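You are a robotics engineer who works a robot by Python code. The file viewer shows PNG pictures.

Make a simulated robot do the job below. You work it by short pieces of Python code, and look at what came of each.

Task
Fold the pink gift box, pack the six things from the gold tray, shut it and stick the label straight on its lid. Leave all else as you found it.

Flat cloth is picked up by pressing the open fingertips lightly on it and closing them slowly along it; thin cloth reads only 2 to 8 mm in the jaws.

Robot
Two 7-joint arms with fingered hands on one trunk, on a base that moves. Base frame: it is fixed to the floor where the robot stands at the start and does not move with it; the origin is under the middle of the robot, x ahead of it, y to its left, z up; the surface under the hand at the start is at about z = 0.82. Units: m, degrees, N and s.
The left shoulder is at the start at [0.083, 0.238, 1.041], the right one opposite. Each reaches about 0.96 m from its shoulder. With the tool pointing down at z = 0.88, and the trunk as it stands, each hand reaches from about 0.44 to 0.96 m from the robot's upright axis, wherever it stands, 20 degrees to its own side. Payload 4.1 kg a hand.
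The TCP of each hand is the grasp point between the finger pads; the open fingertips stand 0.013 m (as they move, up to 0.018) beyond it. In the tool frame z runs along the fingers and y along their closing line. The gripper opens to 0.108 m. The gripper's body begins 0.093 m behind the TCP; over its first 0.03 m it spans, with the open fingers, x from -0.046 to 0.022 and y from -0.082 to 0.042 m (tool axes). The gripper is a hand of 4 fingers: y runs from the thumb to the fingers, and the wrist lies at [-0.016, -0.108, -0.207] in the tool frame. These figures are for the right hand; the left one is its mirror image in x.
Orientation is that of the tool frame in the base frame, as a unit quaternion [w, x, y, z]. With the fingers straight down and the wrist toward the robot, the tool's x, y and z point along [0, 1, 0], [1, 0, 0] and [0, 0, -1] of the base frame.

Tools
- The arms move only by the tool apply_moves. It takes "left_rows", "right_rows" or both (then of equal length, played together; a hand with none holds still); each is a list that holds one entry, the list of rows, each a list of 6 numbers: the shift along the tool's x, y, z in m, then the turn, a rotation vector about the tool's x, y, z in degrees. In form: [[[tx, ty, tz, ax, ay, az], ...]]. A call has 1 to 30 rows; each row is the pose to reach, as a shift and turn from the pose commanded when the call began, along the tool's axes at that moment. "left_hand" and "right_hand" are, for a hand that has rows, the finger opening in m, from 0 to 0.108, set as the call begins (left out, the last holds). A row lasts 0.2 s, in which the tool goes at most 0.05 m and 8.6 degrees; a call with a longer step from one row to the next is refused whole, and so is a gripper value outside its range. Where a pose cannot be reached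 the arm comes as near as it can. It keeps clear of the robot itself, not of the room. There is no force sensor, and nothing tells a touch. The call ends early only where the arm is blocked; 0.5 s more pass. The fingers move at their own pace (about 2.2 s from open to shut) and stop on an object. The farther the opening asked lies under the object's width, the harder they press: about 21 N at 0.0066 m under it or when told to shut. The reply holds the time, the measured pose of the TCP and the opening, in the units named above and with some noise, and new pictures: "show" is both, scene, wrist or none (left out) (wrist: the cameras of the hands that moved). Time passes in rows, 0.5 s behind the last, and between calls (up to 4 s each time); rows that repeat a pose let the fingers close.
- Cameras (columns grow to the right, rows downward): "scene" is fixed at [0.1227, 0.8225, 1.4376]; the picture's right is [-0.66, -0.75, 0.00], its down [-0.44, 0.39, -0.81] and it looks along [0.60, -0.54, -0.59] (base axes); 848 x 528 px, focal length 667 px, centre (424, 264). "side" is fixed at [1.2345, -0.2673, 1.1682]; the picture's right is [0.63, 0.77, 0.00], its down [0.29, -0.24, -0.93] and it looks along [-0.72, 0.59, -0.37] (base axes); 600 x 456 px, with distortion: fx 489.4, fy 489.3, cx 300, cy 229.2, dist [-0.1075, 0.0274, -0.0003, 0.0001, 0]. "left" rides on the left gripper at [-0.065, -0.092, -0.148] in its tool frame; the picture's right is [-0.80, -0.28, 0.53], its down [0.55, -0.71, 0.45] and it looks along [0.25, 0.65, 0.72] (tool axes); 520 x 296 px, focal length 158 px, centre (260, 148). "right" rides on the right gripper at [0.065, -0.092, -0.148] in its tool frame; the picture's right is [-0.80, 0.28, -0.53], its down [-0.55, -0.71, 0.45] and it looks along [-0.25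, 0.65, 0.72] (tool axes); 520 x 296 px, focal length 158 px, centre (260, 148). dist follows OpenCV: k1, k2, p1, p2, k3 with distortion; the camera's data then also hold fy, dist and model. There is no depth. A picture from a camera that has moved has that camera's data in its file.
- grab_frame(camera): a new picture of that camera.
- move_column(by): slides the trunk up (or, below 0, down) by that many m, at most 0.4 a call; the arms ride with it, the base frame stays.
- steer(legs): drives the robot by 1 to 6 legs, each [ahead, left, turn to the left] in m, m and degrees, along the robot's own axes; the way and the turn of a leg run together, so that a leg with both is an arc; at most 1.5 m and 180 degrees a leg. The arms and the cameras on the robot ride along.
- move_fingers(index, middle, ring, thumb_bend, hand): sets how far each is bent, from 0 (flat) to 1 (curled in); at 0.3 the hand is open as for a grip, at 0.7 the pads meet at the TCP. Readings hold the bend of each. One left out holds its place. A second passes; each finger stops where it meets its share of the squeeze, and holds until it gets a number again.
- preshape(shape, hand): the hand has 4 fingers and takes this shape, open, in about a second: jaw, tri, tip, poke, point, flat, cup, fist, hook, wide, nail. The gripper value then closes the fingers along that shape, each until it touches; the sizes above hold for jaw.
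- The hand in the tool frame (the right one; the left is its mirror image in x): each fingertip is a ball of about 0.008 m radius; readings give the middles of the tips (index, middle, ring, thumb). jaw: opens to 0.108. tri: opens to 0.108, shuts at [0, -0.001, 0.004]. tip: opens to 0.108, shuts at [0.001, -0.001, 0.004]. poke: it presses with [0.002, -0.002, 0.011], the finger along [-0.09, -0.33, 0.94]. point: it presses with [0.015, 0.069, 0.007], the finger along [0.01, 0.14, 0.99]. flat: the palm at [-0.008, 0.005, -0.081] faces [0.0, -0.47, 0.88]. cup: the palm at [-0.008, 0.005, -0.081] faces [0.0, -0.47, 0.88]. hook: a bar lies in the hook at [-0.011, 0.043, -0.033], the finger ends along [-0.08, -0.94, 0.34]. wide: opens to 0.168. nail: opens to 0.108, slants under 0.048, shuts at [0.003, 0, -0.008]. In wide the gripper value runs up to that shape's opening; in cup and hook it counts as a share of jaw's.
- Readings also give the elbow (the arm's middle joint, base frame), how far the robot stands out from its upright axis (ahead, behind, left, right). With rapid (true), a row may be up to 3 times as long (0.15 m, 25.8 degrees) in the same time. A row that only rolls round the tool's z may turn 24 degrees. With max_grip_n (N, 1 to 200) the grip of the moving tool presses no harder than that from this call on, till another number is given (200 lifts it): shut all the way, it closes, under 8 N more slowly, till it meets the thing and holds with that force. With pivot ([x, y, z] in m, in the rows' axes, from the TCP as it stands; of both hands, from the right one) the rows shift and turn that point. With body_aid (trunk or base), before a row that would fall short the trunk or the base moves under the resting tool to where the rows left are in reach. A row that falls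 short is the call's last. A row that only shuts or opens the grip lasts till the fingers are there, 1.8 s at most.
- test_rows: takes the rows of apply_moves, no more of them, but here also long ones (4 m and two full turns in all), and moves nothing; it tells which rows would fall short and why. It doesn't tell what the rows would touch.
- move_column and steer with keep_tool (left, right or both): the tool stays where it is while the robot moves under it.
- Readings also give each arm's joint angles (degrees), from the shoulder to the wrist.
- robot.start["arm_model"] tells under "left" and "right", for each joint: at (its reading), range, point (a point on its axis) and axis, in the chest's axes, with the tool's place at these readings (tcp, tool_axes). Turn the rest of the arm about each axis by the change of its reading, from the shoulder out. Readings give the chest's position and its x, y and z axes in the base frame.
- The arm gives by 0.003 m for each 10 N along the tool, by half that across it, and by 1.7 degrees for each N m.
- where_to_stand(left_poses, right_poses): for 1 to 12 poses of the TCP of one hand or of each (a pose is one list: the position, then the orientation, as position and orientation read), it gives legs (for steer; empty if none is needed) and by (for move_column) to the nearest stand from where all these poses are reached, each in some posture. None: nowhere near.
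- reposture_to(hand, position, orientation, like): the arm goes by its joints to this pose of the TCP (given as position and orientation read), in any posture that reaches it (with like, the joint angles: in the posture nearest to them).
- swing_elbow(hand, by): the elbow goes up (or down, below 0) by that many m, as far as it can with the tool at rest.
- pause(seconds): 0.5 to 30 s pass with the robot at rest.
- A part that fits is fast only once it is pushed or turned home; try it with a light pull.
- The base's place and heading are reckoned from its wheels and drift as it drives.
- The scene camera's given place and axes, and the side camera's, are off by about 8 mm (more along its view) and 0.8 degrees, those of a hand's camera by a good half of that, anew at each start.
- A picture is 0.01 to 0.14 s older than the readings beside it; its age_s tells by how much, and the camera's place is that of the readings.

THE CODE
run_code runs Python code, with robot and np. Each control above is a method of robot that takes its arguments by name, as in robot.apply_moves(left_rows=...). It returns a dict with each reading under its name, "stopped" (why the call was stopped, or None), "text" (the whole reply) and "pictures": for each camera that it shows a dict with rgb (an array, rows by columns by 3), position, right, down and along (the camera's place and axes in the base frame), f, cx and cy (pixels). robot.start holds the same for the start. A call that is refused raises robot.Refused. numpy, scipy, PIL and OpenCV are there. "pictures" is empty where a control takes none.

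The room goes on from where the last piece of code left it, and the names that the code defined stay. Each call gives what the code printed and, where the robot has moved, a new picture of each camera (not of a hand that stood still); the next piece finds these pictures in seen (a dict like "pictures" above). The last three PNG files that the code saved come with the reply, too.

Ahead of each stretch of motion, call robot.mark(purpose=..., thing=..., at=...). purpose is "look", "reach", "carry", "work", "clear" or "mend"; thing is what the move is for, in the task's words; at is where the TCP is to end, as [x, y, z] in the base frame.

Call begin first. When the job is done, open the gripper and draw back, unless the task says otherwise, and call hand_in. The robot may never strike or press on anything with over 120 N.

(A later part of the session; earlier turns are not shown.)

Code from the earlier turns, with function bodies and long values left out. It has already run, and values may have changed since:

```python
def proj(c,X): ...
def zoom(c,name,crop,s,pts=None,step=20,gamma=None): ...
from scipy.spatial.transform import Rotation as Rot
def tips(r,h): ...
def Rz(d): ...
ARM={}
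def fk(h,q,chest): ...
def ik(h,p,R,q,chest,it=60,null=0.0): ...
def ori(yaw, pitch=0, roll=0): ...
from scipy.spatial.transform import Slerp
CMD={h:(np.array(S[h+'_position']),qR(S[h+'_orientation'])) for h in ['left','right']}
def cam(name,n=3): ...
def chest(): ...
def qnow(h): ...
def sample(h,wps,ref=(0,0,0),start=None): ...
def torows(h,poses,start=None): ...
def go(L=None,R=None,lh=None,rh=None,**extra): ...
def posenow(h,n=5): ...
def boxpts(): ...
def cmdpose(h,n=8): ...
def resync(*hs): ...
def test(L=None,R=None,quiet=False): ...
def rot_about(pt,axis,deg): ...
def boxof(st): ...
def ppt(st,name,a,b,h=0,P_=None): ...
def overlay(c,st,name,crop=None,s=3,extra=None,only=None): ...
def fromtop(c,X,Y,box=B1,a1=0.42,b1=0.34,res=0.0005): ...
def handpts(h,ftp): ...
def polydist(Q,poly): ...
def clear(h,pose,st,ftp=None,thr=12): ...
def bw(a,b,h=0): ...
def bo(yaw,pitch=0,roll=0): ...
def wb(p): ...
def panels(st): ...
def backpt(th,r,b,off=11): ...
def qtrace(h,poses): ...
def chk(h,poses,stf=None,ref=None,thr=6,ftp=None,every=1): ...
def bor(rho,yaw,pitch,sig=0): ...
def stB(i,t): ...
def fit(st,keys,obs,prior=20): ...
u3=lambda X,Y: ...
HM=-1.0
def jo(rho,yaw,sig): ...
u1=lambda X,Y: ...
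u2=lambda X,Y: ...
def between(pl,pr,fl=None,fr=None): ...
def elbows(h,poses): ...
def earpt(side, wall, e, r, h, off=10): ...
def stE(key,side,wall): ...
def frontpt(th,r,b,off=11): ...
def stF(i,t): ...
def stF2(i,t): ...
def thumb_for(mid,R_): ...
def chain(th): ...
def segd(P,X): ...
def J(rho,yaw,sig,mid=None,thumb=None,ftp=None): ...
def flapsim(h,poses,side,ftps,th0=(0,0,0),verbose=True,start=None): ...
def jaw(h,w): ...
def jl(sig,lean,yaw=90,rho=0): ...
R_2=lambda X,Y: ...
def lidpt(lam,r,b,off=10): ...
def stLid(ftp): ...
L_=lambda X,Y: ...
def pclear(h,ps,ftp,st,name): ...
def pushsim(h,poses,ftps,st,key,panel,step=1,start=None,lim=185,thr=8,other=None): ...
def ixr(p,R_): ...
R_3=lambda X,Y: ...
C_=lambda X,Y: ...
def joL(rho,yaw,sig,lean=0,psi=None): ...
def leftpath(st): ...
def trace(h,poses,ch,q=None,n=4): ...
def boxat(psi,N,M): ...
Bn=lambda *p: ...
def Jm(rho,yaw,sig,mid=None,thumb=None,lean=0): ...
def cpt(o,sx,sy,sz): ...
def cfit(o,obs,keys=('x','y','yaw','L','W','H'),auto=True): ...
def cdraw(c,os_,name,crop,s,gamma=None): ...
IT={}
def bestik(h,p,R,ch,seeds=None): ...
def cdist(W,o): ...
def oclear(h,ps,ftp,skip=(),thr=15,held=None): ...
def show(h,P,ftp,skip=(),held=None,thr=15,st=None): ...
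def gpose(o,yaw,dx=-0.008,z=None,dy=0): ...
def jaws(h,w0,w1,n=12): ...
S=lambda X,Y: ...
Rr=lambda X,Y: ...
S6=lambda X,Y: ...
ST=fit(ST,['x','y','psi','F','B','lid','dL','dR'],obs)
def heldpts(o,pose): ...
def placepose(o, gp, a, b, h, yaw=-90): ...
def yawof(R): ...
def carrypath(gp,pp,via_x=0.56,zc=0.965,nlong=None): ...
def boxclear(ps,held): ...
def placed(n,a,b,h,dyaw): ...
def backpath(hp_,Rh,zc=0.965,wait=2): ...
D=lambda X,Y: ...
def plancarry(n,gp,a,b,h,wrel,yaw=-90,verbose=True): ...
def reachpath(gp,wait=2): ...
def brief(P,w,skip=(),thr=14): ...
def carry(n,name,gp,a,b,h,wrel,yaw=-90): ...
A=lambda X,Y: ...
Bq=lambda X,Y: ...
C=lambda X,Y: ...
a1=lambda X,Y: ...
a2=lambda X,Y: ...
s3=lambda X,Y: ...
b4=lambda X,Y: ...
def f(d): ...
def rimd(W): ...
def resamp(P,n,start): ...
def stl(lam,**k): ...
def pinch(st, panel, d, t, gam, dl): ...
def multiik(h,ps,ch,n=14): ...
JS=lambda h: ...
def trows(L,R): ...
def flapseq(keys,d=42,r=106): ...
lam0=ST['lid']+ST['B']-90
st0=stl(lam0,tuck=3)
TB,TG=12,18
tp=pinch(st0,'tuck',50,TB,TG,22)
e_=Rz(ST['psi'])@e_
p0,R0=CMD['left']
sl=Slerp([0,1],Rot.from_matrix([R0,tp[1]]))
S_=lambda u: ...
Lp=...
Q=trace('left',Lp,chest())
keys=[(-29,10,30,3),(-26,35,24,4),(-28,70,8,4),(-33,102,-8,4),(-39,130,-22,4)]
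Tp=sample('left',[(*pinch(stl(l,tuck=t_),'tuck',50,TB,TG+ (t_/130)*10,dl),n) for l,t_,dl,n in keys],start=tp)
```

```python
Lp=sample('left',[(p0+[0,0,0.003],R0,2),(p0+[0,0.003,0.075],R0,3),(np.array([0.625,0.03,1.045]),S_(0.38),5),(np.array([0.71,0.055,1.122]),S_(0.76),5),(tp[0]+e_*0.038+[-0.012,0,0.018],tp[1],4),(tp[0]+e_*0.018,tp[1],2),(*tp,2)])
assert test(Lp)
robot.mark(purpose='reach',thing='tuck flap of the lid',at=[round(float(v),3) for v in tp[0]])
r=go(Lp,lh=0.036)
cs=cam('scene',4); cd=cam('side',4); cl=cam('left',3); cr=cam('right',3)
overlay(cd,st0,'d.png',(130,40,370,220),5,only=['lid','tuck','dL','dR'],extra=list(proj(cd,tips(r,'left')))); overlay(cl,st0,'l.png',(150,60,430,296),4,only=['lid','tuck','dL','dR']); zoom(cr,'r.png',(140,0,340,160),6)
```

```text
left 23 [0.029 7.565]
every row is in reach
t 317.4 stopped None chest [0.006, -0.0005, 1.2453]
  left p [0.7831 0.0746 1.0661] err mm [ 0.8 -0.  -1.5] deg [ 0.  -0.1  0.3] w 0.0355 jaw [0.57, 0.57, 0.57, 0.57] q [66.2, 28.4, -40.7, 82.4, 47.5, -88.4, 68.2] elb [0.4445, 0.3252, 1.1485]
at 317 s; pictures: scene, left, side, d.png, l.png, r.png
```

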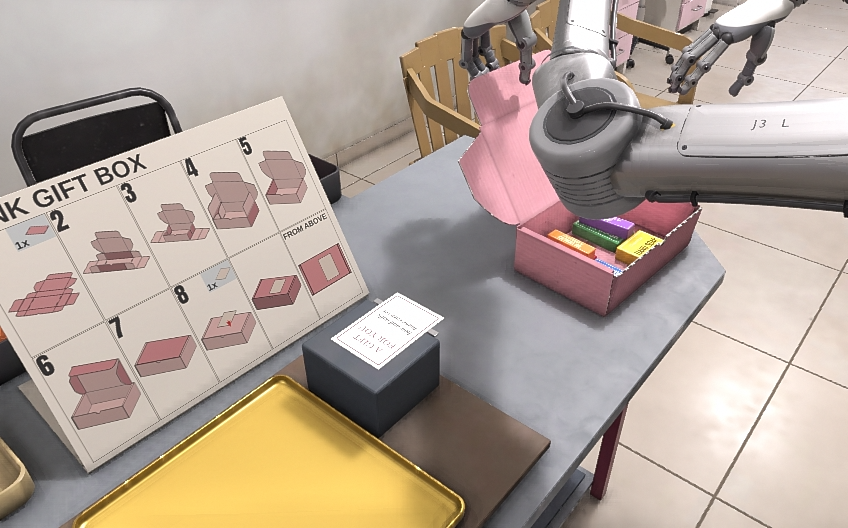

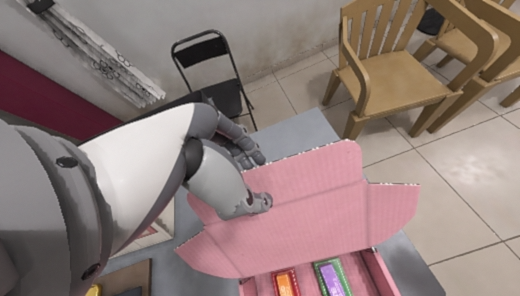

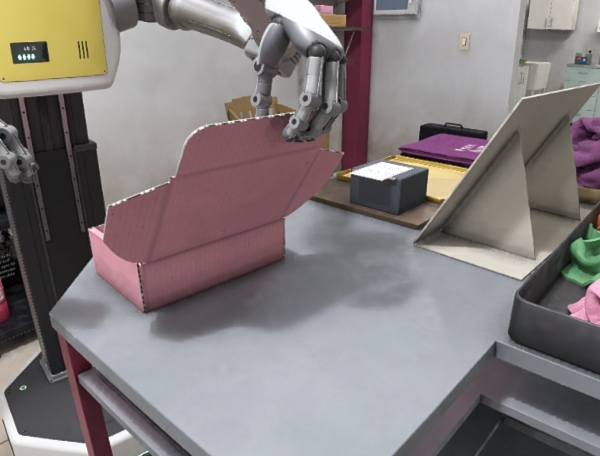

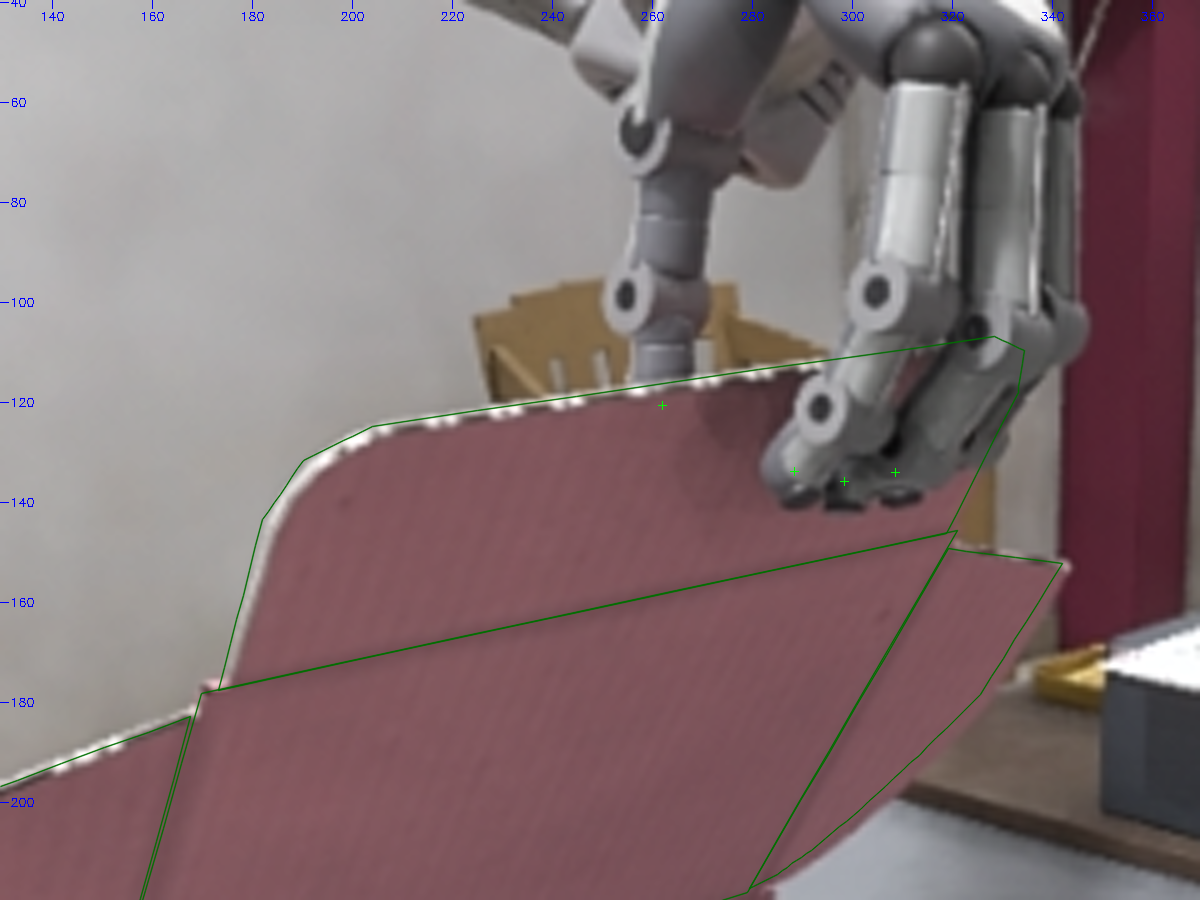

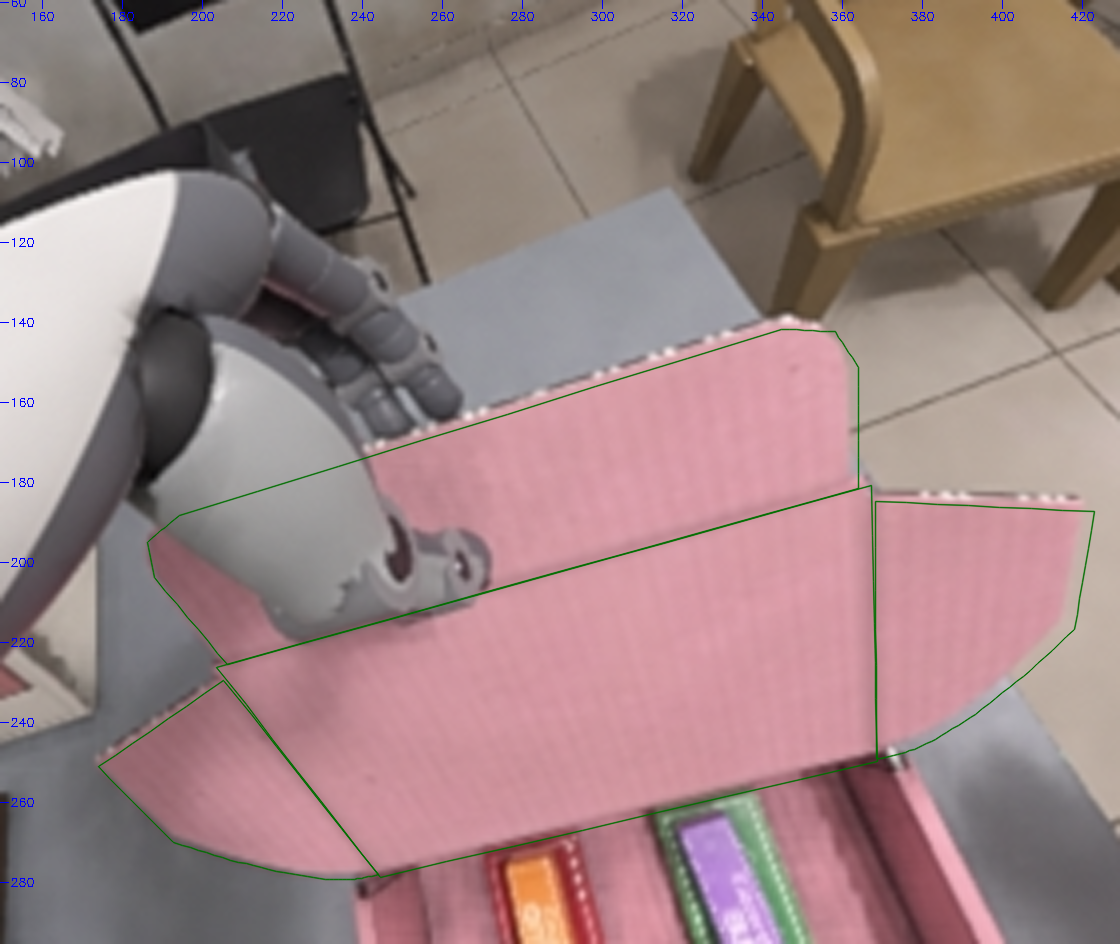

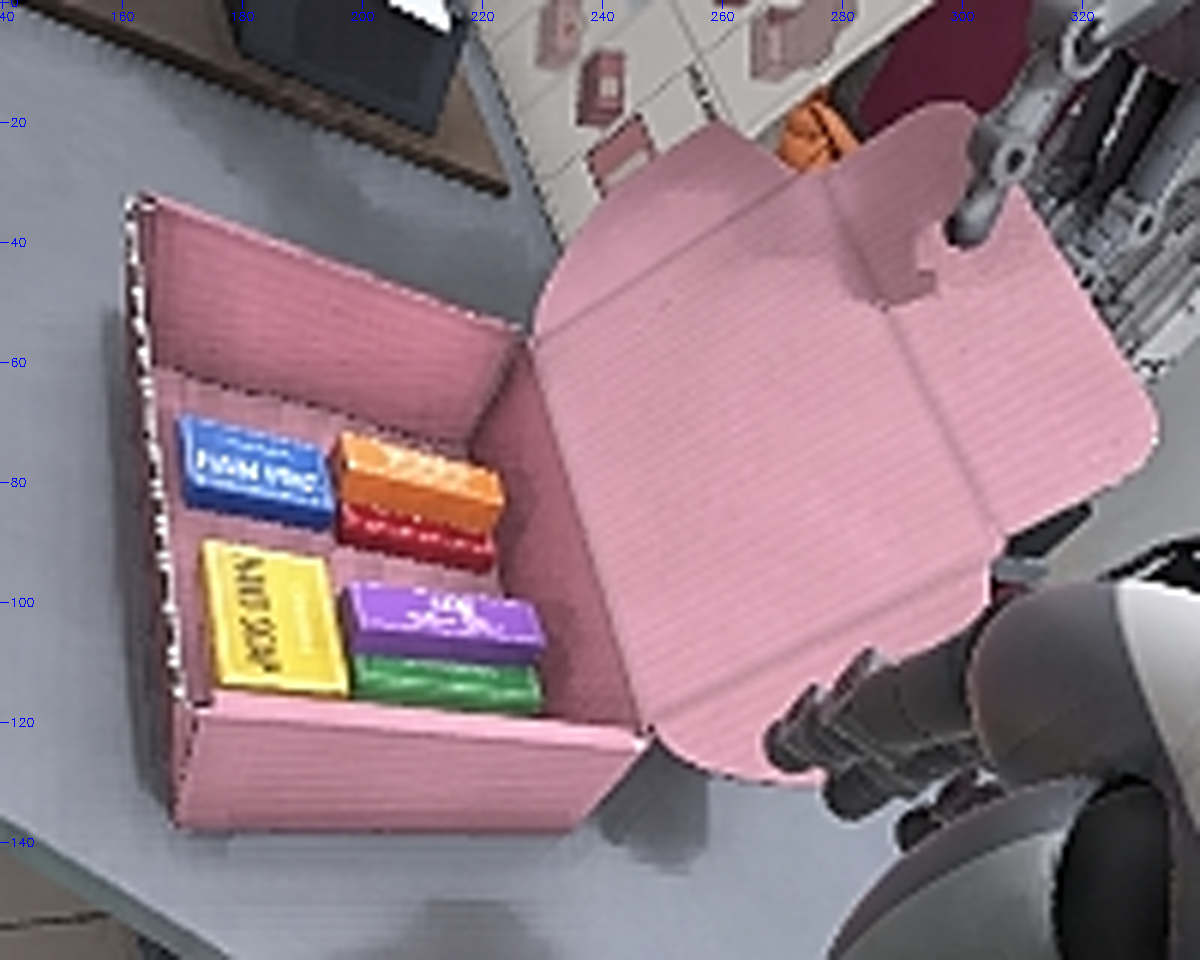

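```python
robot.mark(purpose='work',thing='tuck flap of the lid',at=[round(float(v),3) for v in Tp[-1][0]])
r=go([tp],lh=0.0,max_grip_n=20); print(r['left_fingertips'])
keys=[(-29,12,28,3),(-26,40,22,4)]
T1=sample('left',[(*pinch(stl(l,tuck=t_),'tuck',50,TB,TG+ (t_/130)*10,dl),n) for l,t_,dl,n in keys])
assert test(T1,None,True)
r=go(T1); print(r['left_fingertips'])
st=stl(-26,tuck=40)
cs=cam('scene',3); cd=cam('side',4); cl=cam('left',3); cr=cam('right',3)
overlay(cd,st,'d.png',(70,40,370,330),4,only=['lid','tuck','dL','dR','B','base']); overlay(cl,st,'l.png',(150,60,430,296),4,only=['lid','tuck','dL','dR']); overlay(cr,st,'r.png',(140,0,340,160),6,only=['lid','tuck','dL','dR','F'])
```

```text
t 319.5 stopped None chest [0.0059, -0.0005, 1.2453]
  left p [0.7828 0.0757 1.0658] err mm [ 0.5  1.1 -1.8] deg [-0.   0.2  0.1] w 0.0 jaw [0.7, 0.71, 0.7, 0.69] q [66.2, 28.4, -40.7, 82.5, 47.6, -88.5, 68.1] elb [0.4445, 0.3252, 1.1485]
[[-0.0102, 0.0049, 0.0036], [0.0112, 0.0067, 0.0041], [0.0264, 0.0067, 0.0007], [-0.0003, -0.0099, 0.0031]]
t 321.4 stopped None chest [0.0047, -0.0006, 1.2463]
  left p [0.721  0.0725 1.0878] err mm [-0.3  1.7  3. ] deg [-0.  -0.1 -0.5] w 0.0 jaw [0.69, 0.7, 0.7, 0.69] q [44.2, 34.4, -48.5, 113.6, -7.5, -70.4, 86.2] elb [0.36, 0.3989, 1.035]
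[[-0.0109, 0.0075, 0.0051], [0.0102, 0.0056, 0.004], [0.0281, 0.0073, -0.0002], [-0.0016, -0.0073, 0.0025]]
at 322 s; pictures: scene, left, side, d.png, l.png, r.png
```

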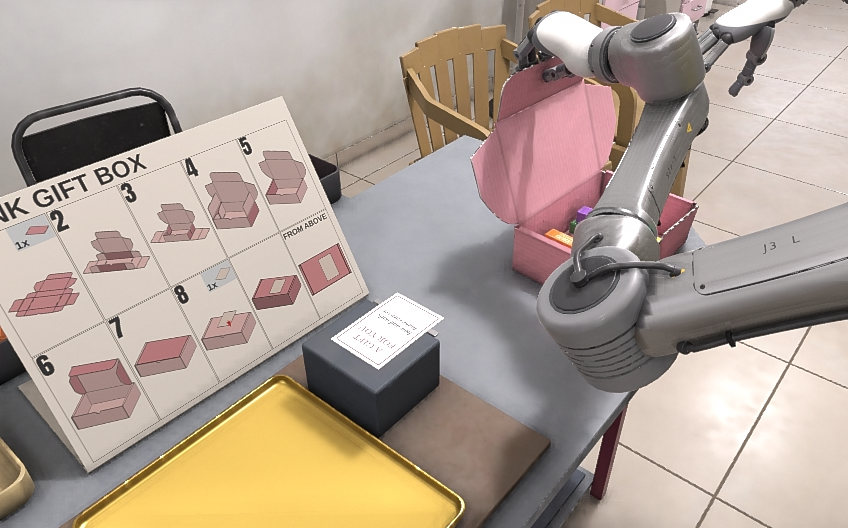

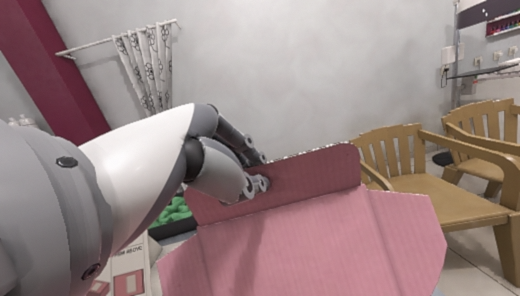

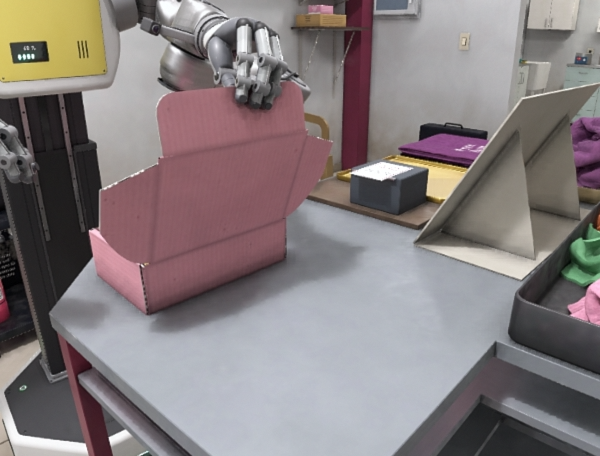

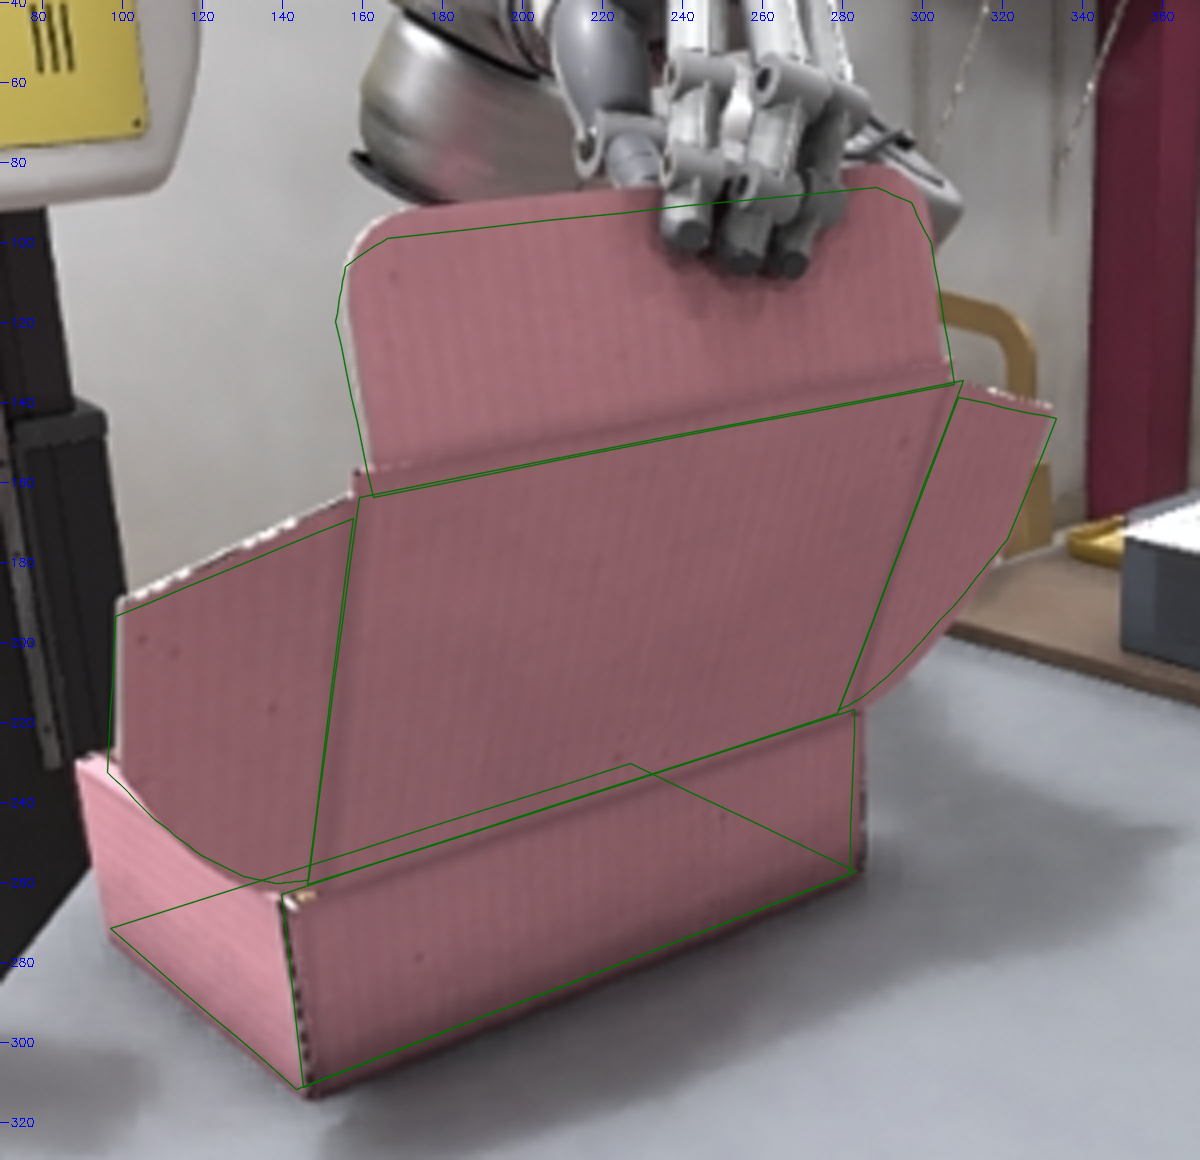

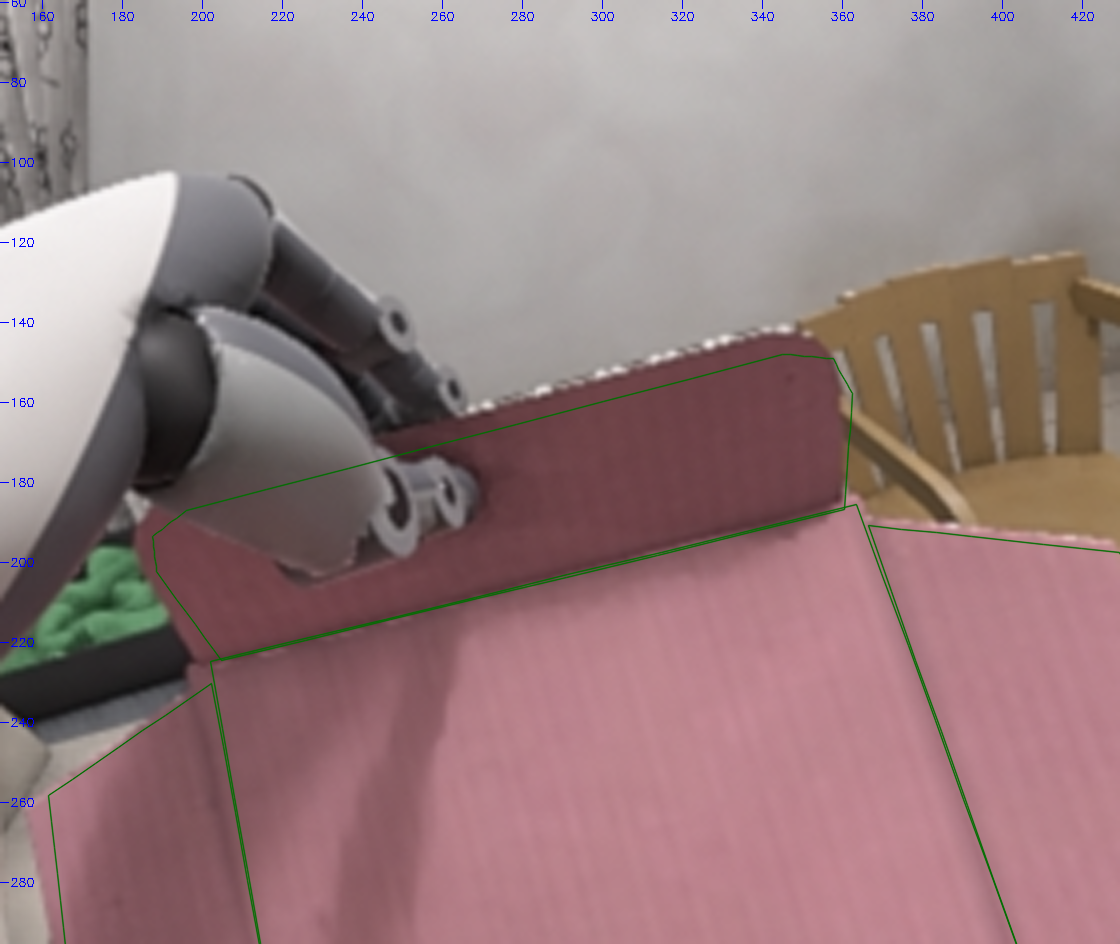

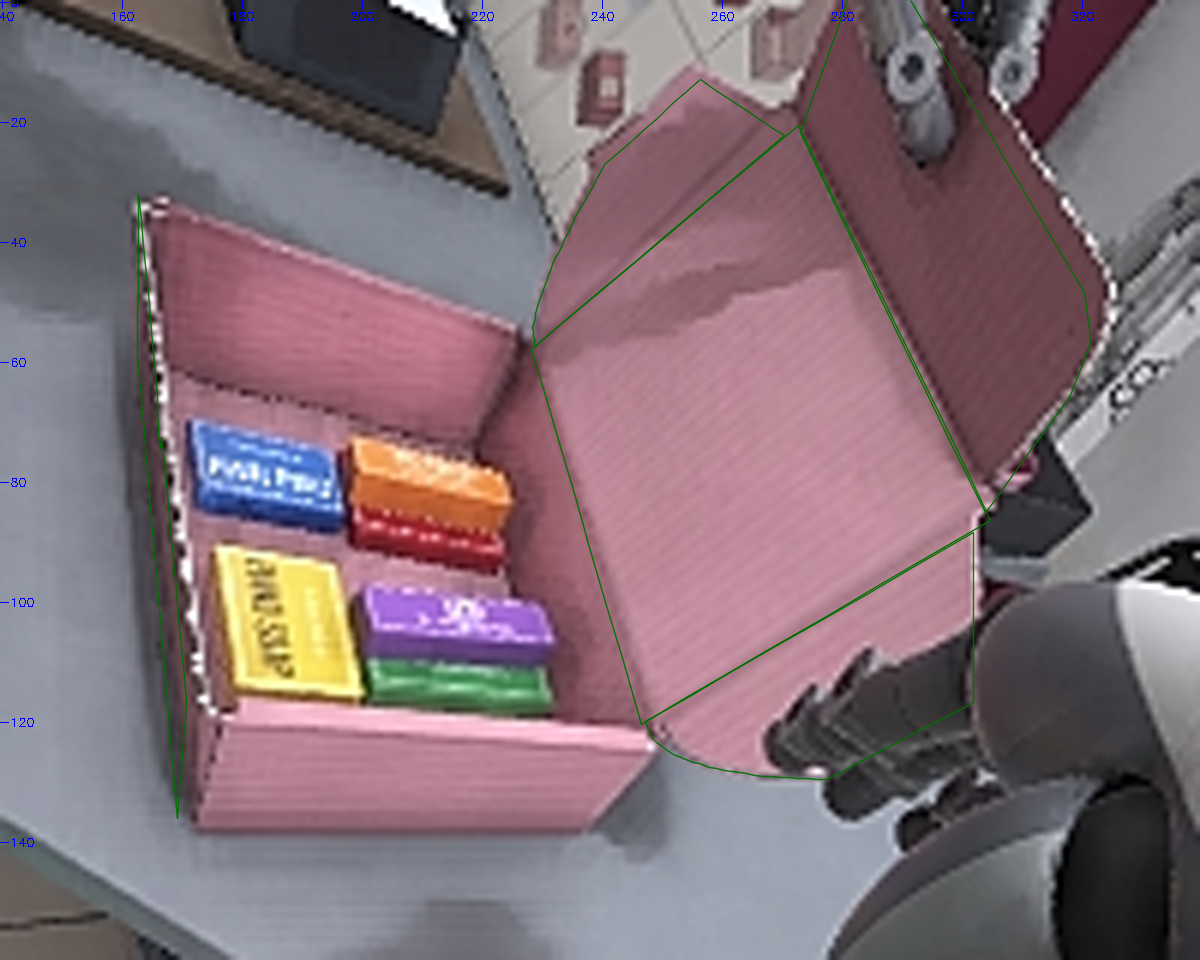

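```python
ST['x']+=0.005; ST['y']+=0.0005; BOX=boxof(ST)
keys=[(-28,70,8,4),(-34,102,-6,4),(-41,132,-18,4)]
T2=sample('left',[(*pinch(stl(l,tuck=t_),'tuck',48,TB,TG+ (t_/130)*10,dl),n) for l,t_,dl,n in keys])
print(np.round(elbows('left',T2)[::3],2))
assert test(T2)
robot.mark(purpose='work',thing='tuck flap of the lid',at=[round(float(v),3) for v in T2[-1][0]])
r=go(T2); print(r['left_fingertips'])
st=stl(-41,tuck=132)
cs=cam('scene',3); cd=cam('side',4); cl=cam('left',3); cr=cam('right',3)
overlay(cd,st,'d.png',(70,70,370,330),4,only=['lid','tuck','dL','dR','B','base']); overlay(cs,st,'s.png',(430,40,740,330),4,only=['lid','tuck','dL','dR','oL']); overlay(cr,st,'r.png',(140,0,340,160),6,only=['lid','tuck','dL','dR','F'])
```

```text
[[  0.35   0.4    1.03 -14.99 112.51]
 [  0.31   0.41   1.   -47.27 108.72]
 [  0.29   0.41   0.97 -76.49 100.84]
 [  0.27   0.4    0.95 -98.26  91.14]]
left 12 [0.009 4.022]
every row is in reach
t 324.5 stopped None chest [0.0052, -0.0004, 1.2472]
  left p [0.723  0.0718 1.0135] err mm [0.1 0.3 1.9] deg [-0.4 -0.5  0.3] w 0.0 jaw [0.7, 0.7, 0.71, 0.7] q [29.5, 34.2, -42.8, 86.3, -102.8, -28.3, 145.0] elb [0.2849, 0.4188, 0.9773]
[[-0.0099, 0.0059, 0.0041], [0.0094, 0.0065, 0.004], [0.0263, 0.0052, -0.0009], [-0.0008, -0.008, 0.0028]]
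at 324 s; pictures: scene, left, side, d.png, s.png, r.png
```

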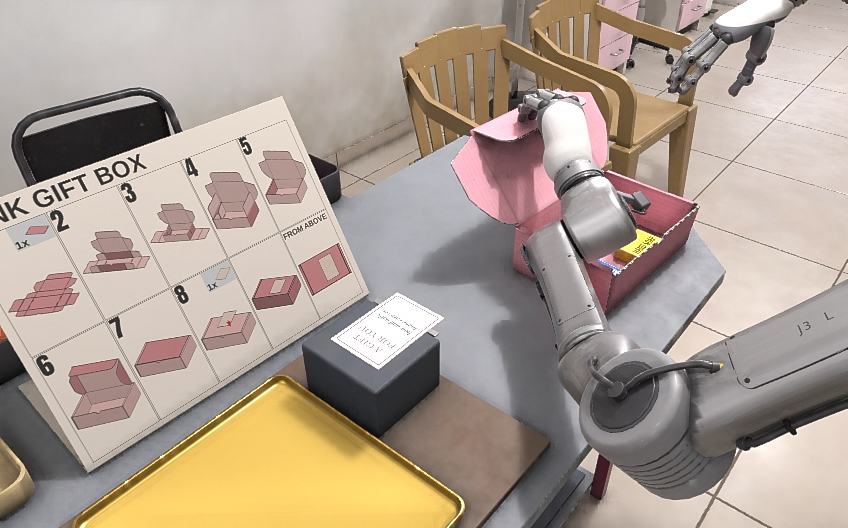

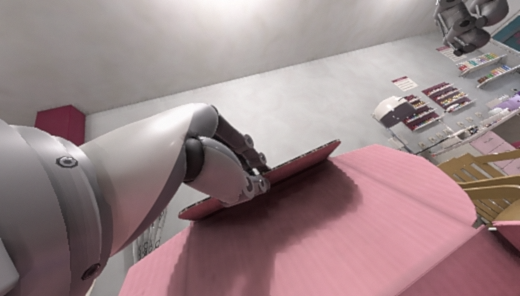

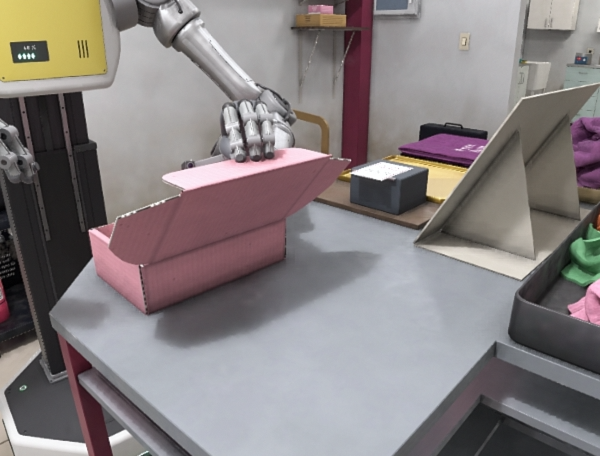

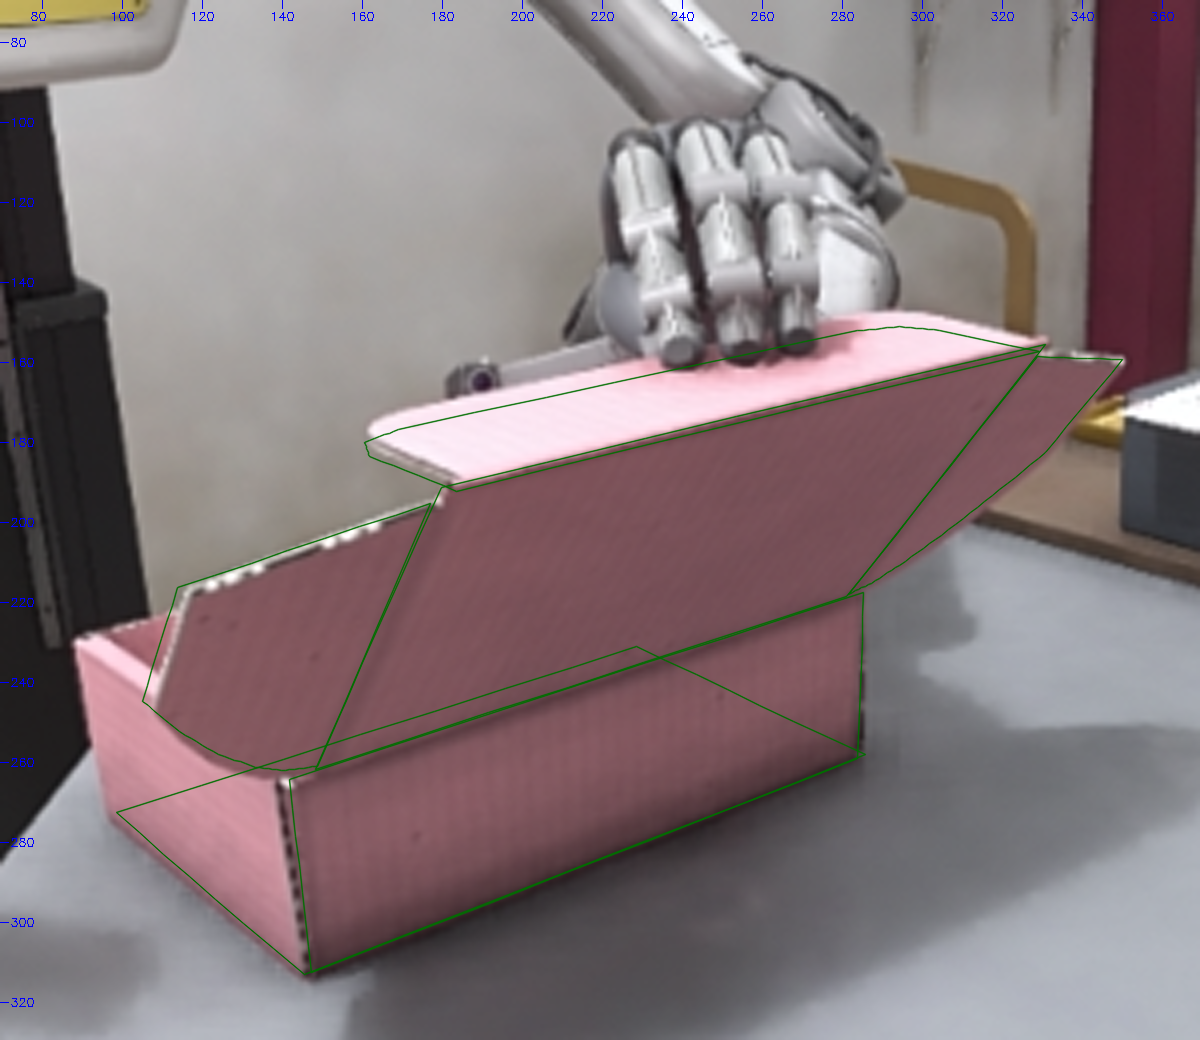

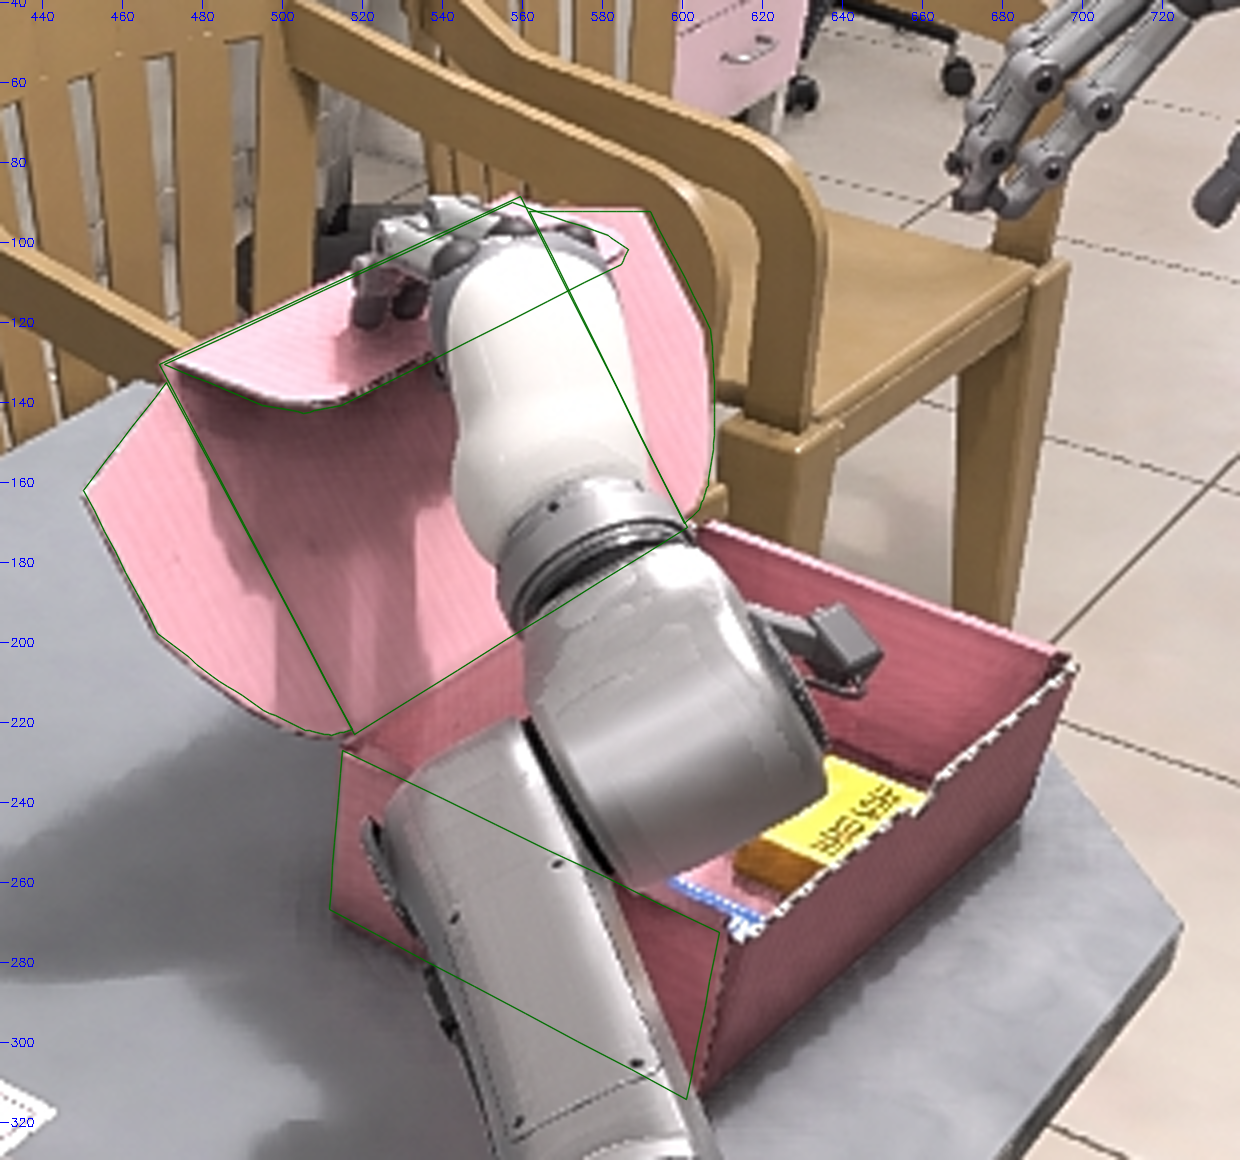

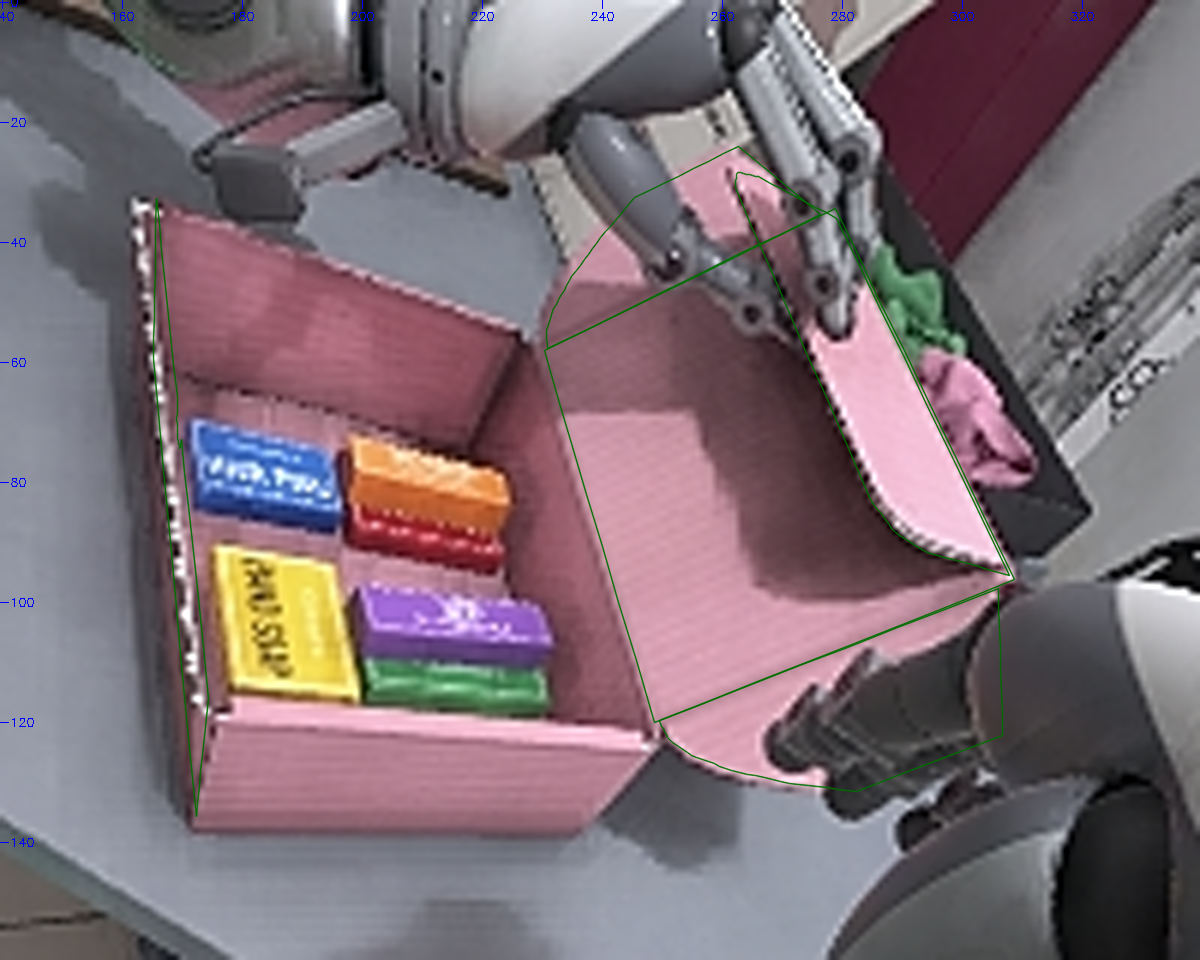

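```python
ST['x']-=0.001; ST['psi']+=0.4; BOX=boxof(ST)
st1=stl(-35.5,tuck=68); FD,FR=48,110
pl=pinch(st1,'dL',FD,FR,25,20); pr=pinch(st1,'dR',FD,FR,25,20)
def edir(st,pn,g):
    Rb=Rz(st['psi'])@panels(st)[pn][0][:3,:3]; s=1 if pn=='dL' else -1; return np.cos(np.radians(g))*s*Rb[:,1]+np.sin(np.radians(g))*Rb[:,0]
eL,eR=edir(st1,'dL',25),edir(st1,'dR',25)
p0,R0=CMD['left']; sl=Slerp([0,1],Rot.from_matrix([R0,pl[1]])); S_=lambda u:sl(u).as_matrix(); print(np.degrees(Rot.from_matrix(R0@pl[1].T).magnitude()))
Lp=sample('left',[(p0+[-0.001,0,0.001],R0,2),(p0+[-0.045,0.018,0.012],S_(0.06),3),(np.array([0.655,0.18,1.025]),S_(0.5),5),(pl[0]+eL*0.058+[-0.022,0,0.012],S_(0.93),5),(pl[0]+eL*0.028,pl[1],2),(*pl,3)])
pR,RR=CMD['right']; print(np.degrees(Rot.from_matrix(RR@pr[1].T).magnitude()))
Rp=[CMD['right']]*5+sample('right',[(pr[0]+eR*0.062+[-0.012,0,0.006],pr[1],10),(pr[0]+eR*0.028,pr[1],2),(*pr,3)])
Q=trace('left',Lp,chest())
for i,(a,b) in enumerate(zip(Lp,Rp)):
    s_=stl(-38,tuck=125) if i<4 else st1
    print(i,np.round(a[0],3),clear('left',a,s_,jaw('left',0.045),20),'|',oclear('left',a,jaw('left',0.045),tuple(IT),30),'|',clear('right',b,s_,jaw('right',0.045),20),np.round(Q[i]).astype(int))
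print(test(Lp,Rp))
keys=[(-33,25,25,24),(-30,50,25,8),(-25,75,26,-10),(-20,94,28,-24),(-5,94,34,-24),(12,94,42,-24),(30,94,50,-24),(46,94,58,-24)]
Ls,Rs=flapseq(keys,FD,FR); print(trows(Lp+Ls,Rp+Rs))
```

```text
105.21589762843989
101.49940161920695
0 [0.723 0.072 1.012] thumb/lid 8, index/tuck 12, middle/tuck 12, ring/tuck 14 |  |  [ 35  39 -54  85 -94 -37 144   0  28]
1 [0.722 0.072 1.013] thumb/lid 9, index/tuck 12, middle/tuck 13, ring/tuck 15 |  |  [ 38  41 -59  86 -91 -40 144   0  28]
2 [0.712 0.074 1.016] thumb/lid 19, index/tuck 15, middle/tuck 15, ring/tuck 16 |  |  [ 36  41 -58  89 -87 -39 141   0  31]
3 [0.692 0.081 1.021] index/tuck 19, middle/tuck 18, ring/tuck 19 |  |  [ 32  42 -54  94 -84 -37 136   0  36]
4 [0.678 0.09  1.024]  |  |  [ 27  41 -49  98 -82 -34 132   0  40]
5 [0.671 0.102 1.024]  |  |  [ 21  36 -41 103 -67 -28 117   0  41]
6 [0.665 0.119 1.025]  |  |  [ 18  35 -38 108 -47 -30 102   0  36]
7 [0.66  0.139 1.025]  |  |  [ 17  36 -37 114 -31 -35  95   0  30]
8 [0.656 0.16  1.025]  |  |  [ 17  39 -34 118 -18 -41  92   0  26]
9 [0.655 0.18  1.025]  |  |  [ 17  41 -32 121  -5 -46  91   0  23]
10 [0.659 0.202 1.025]  |  |  [ 18  43 -28 122   8 -50  90   0  22]
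11 [0.669 0.227 1.025]  |  |  [ 19  46 -24 121  21 -53  90   0  23]
12 [0.683 0.25  1.024]  |  |  [ 22  48 -21 117  34 -56  89   0  27]
13 [0.697 0.268 1.023]  |  |  [ 25  50 -20 113  45 -58  89   0  31]
14 [0.709 0.274 1.022]  |  |  [ 29  51 -20 108  55 -61  90   0  36]
15 [0.72  0.263 1.011]  |  |  [ 31  50 -22 104  57 -62  91   0  40]
16 [0.727 0.247 0.999] thumb/dL 19 |  | thumb/dR 19 [ 33  48 -24 102  58 -62  93   0  42]
17 [0.726 0.237 0.993] thumb/dL 18 |  | thumb/dR 17 [ 33  48 -25 102  57 -61  94   0  42]
18 [0.725 0.228 0.99 ] thumb/dL 17 |  | thumb/dR 17 [ 33  47 -26 103  55 -61  95   0  41]
19 [0.723 0.221 0.988] index/dL 18, middle/dL 19, ring/dL 19, thumb/dL 19 |  | index/dR 18, middle/dR 19, ring/dR 19, thumb/dR 19 [ 33  47 -27 103  54 -61  96   0  41]
left 20 [0.027 9.259]
right 20 [ 0.027 10.15 ]
every row is in reach
True
every row is in reach
at 324 s; pictures: scene, side
```

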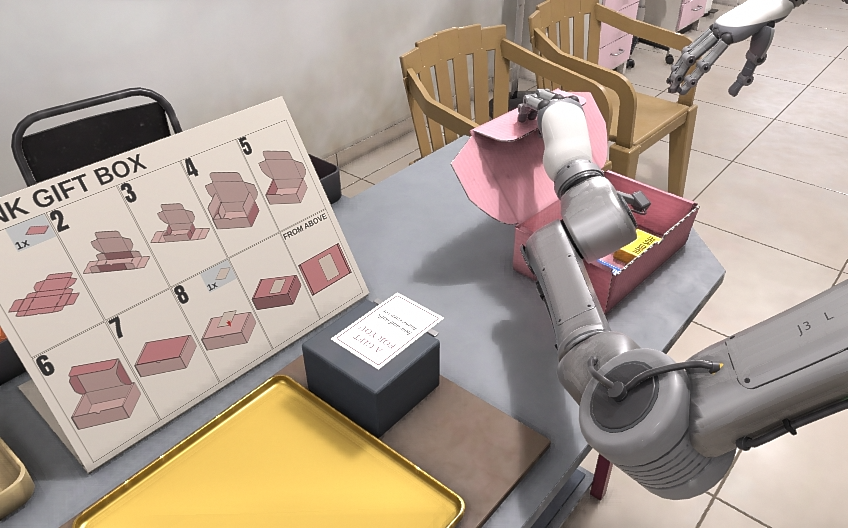

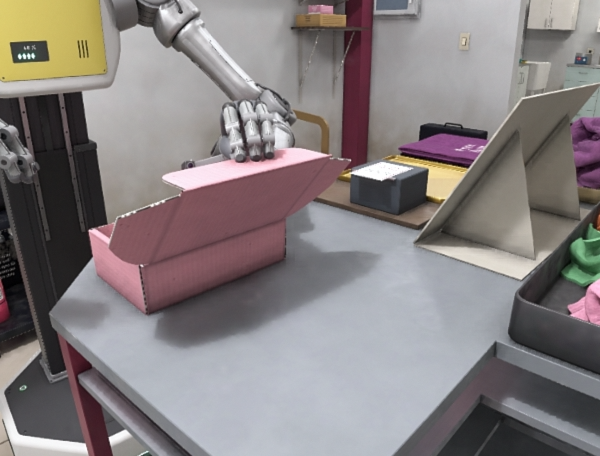

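```python
Lp=sample('left',[(p0+[-0.002,0,0.001],R0,2),(p0+[-0.052,0.02,0.014],S_(0.06),3),(np.array([0.652,0.18,1.025]),S_(0.5),6),(pl[0]+eL*0.058+[-0.022,0,0.012],S_(0.93),6),(pl[0]+eL*0.028,pl[1],2),(*pl,3)])
Rp=[CMD['right']]*4+sample('right',[(pr[0]+eR*0.062+[-0.012,0,0.006],pr[1],13),(pr[0]+eR*0.028,pr[1],2),(*pr,3)])
assert test(Lp,Rp)
robot.mark(purpose='reach',thing='dust flaps of the lid',at=[round(float(v),3) for v in pl[0]])
r=go(Lp,Rp,lh=0.045,rh=0.045)
cs=cam('scene',4); cd=cam('side',4); cl=cam('left',3); cr=cam('right',3)
overlay(cd,st1,'d.png',(60,70,390,330),4,only=['lid','tuck','dL','dR','B','base']); overlay(cl,st1,'l.png',(140,40,420,296),4,only=['lid','tuck','dL','dR','oL','F']); overlay(cr,st1,'r.png',(100,40,380,296),4,only=['lid','tuck','dL','dR','oR','F'])
```

```text
left 22 [0.024 7.716]
right 22 [0.021 7.808]
every row is in reach
t 331.2 stopped None chest [0.0038, 0.002, 1.2484]
  left p [0.7215 0.2197 0.9883] err mm [-1.1 -1.5  0.1] deg [-0.  -0.   0.1] w 0.0442 jaw [0.53, 0.53, 0.54, 0.55] q [42.6, 60.5, -47.9, 105.6, 57.4, -45.2, 109.5] elb [0.2967, 0.5318, 1.1281]
  right p [ 0.745  -0.1011  0.9894] err mm [ 1.5  0.5 -0.3] deg [0.  0.3 0.3] w 0.0444 jaw [0.53, 0.54, 0.53, 0.54] q [39.3, 28.9, -25.0, 98.3, 44.7, -71.6, 91.6] elb [0.3447, -0.3818, 1.0096]
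at 331 s; pictures: scene, right, left, side, d.png, l.png, r.png
```

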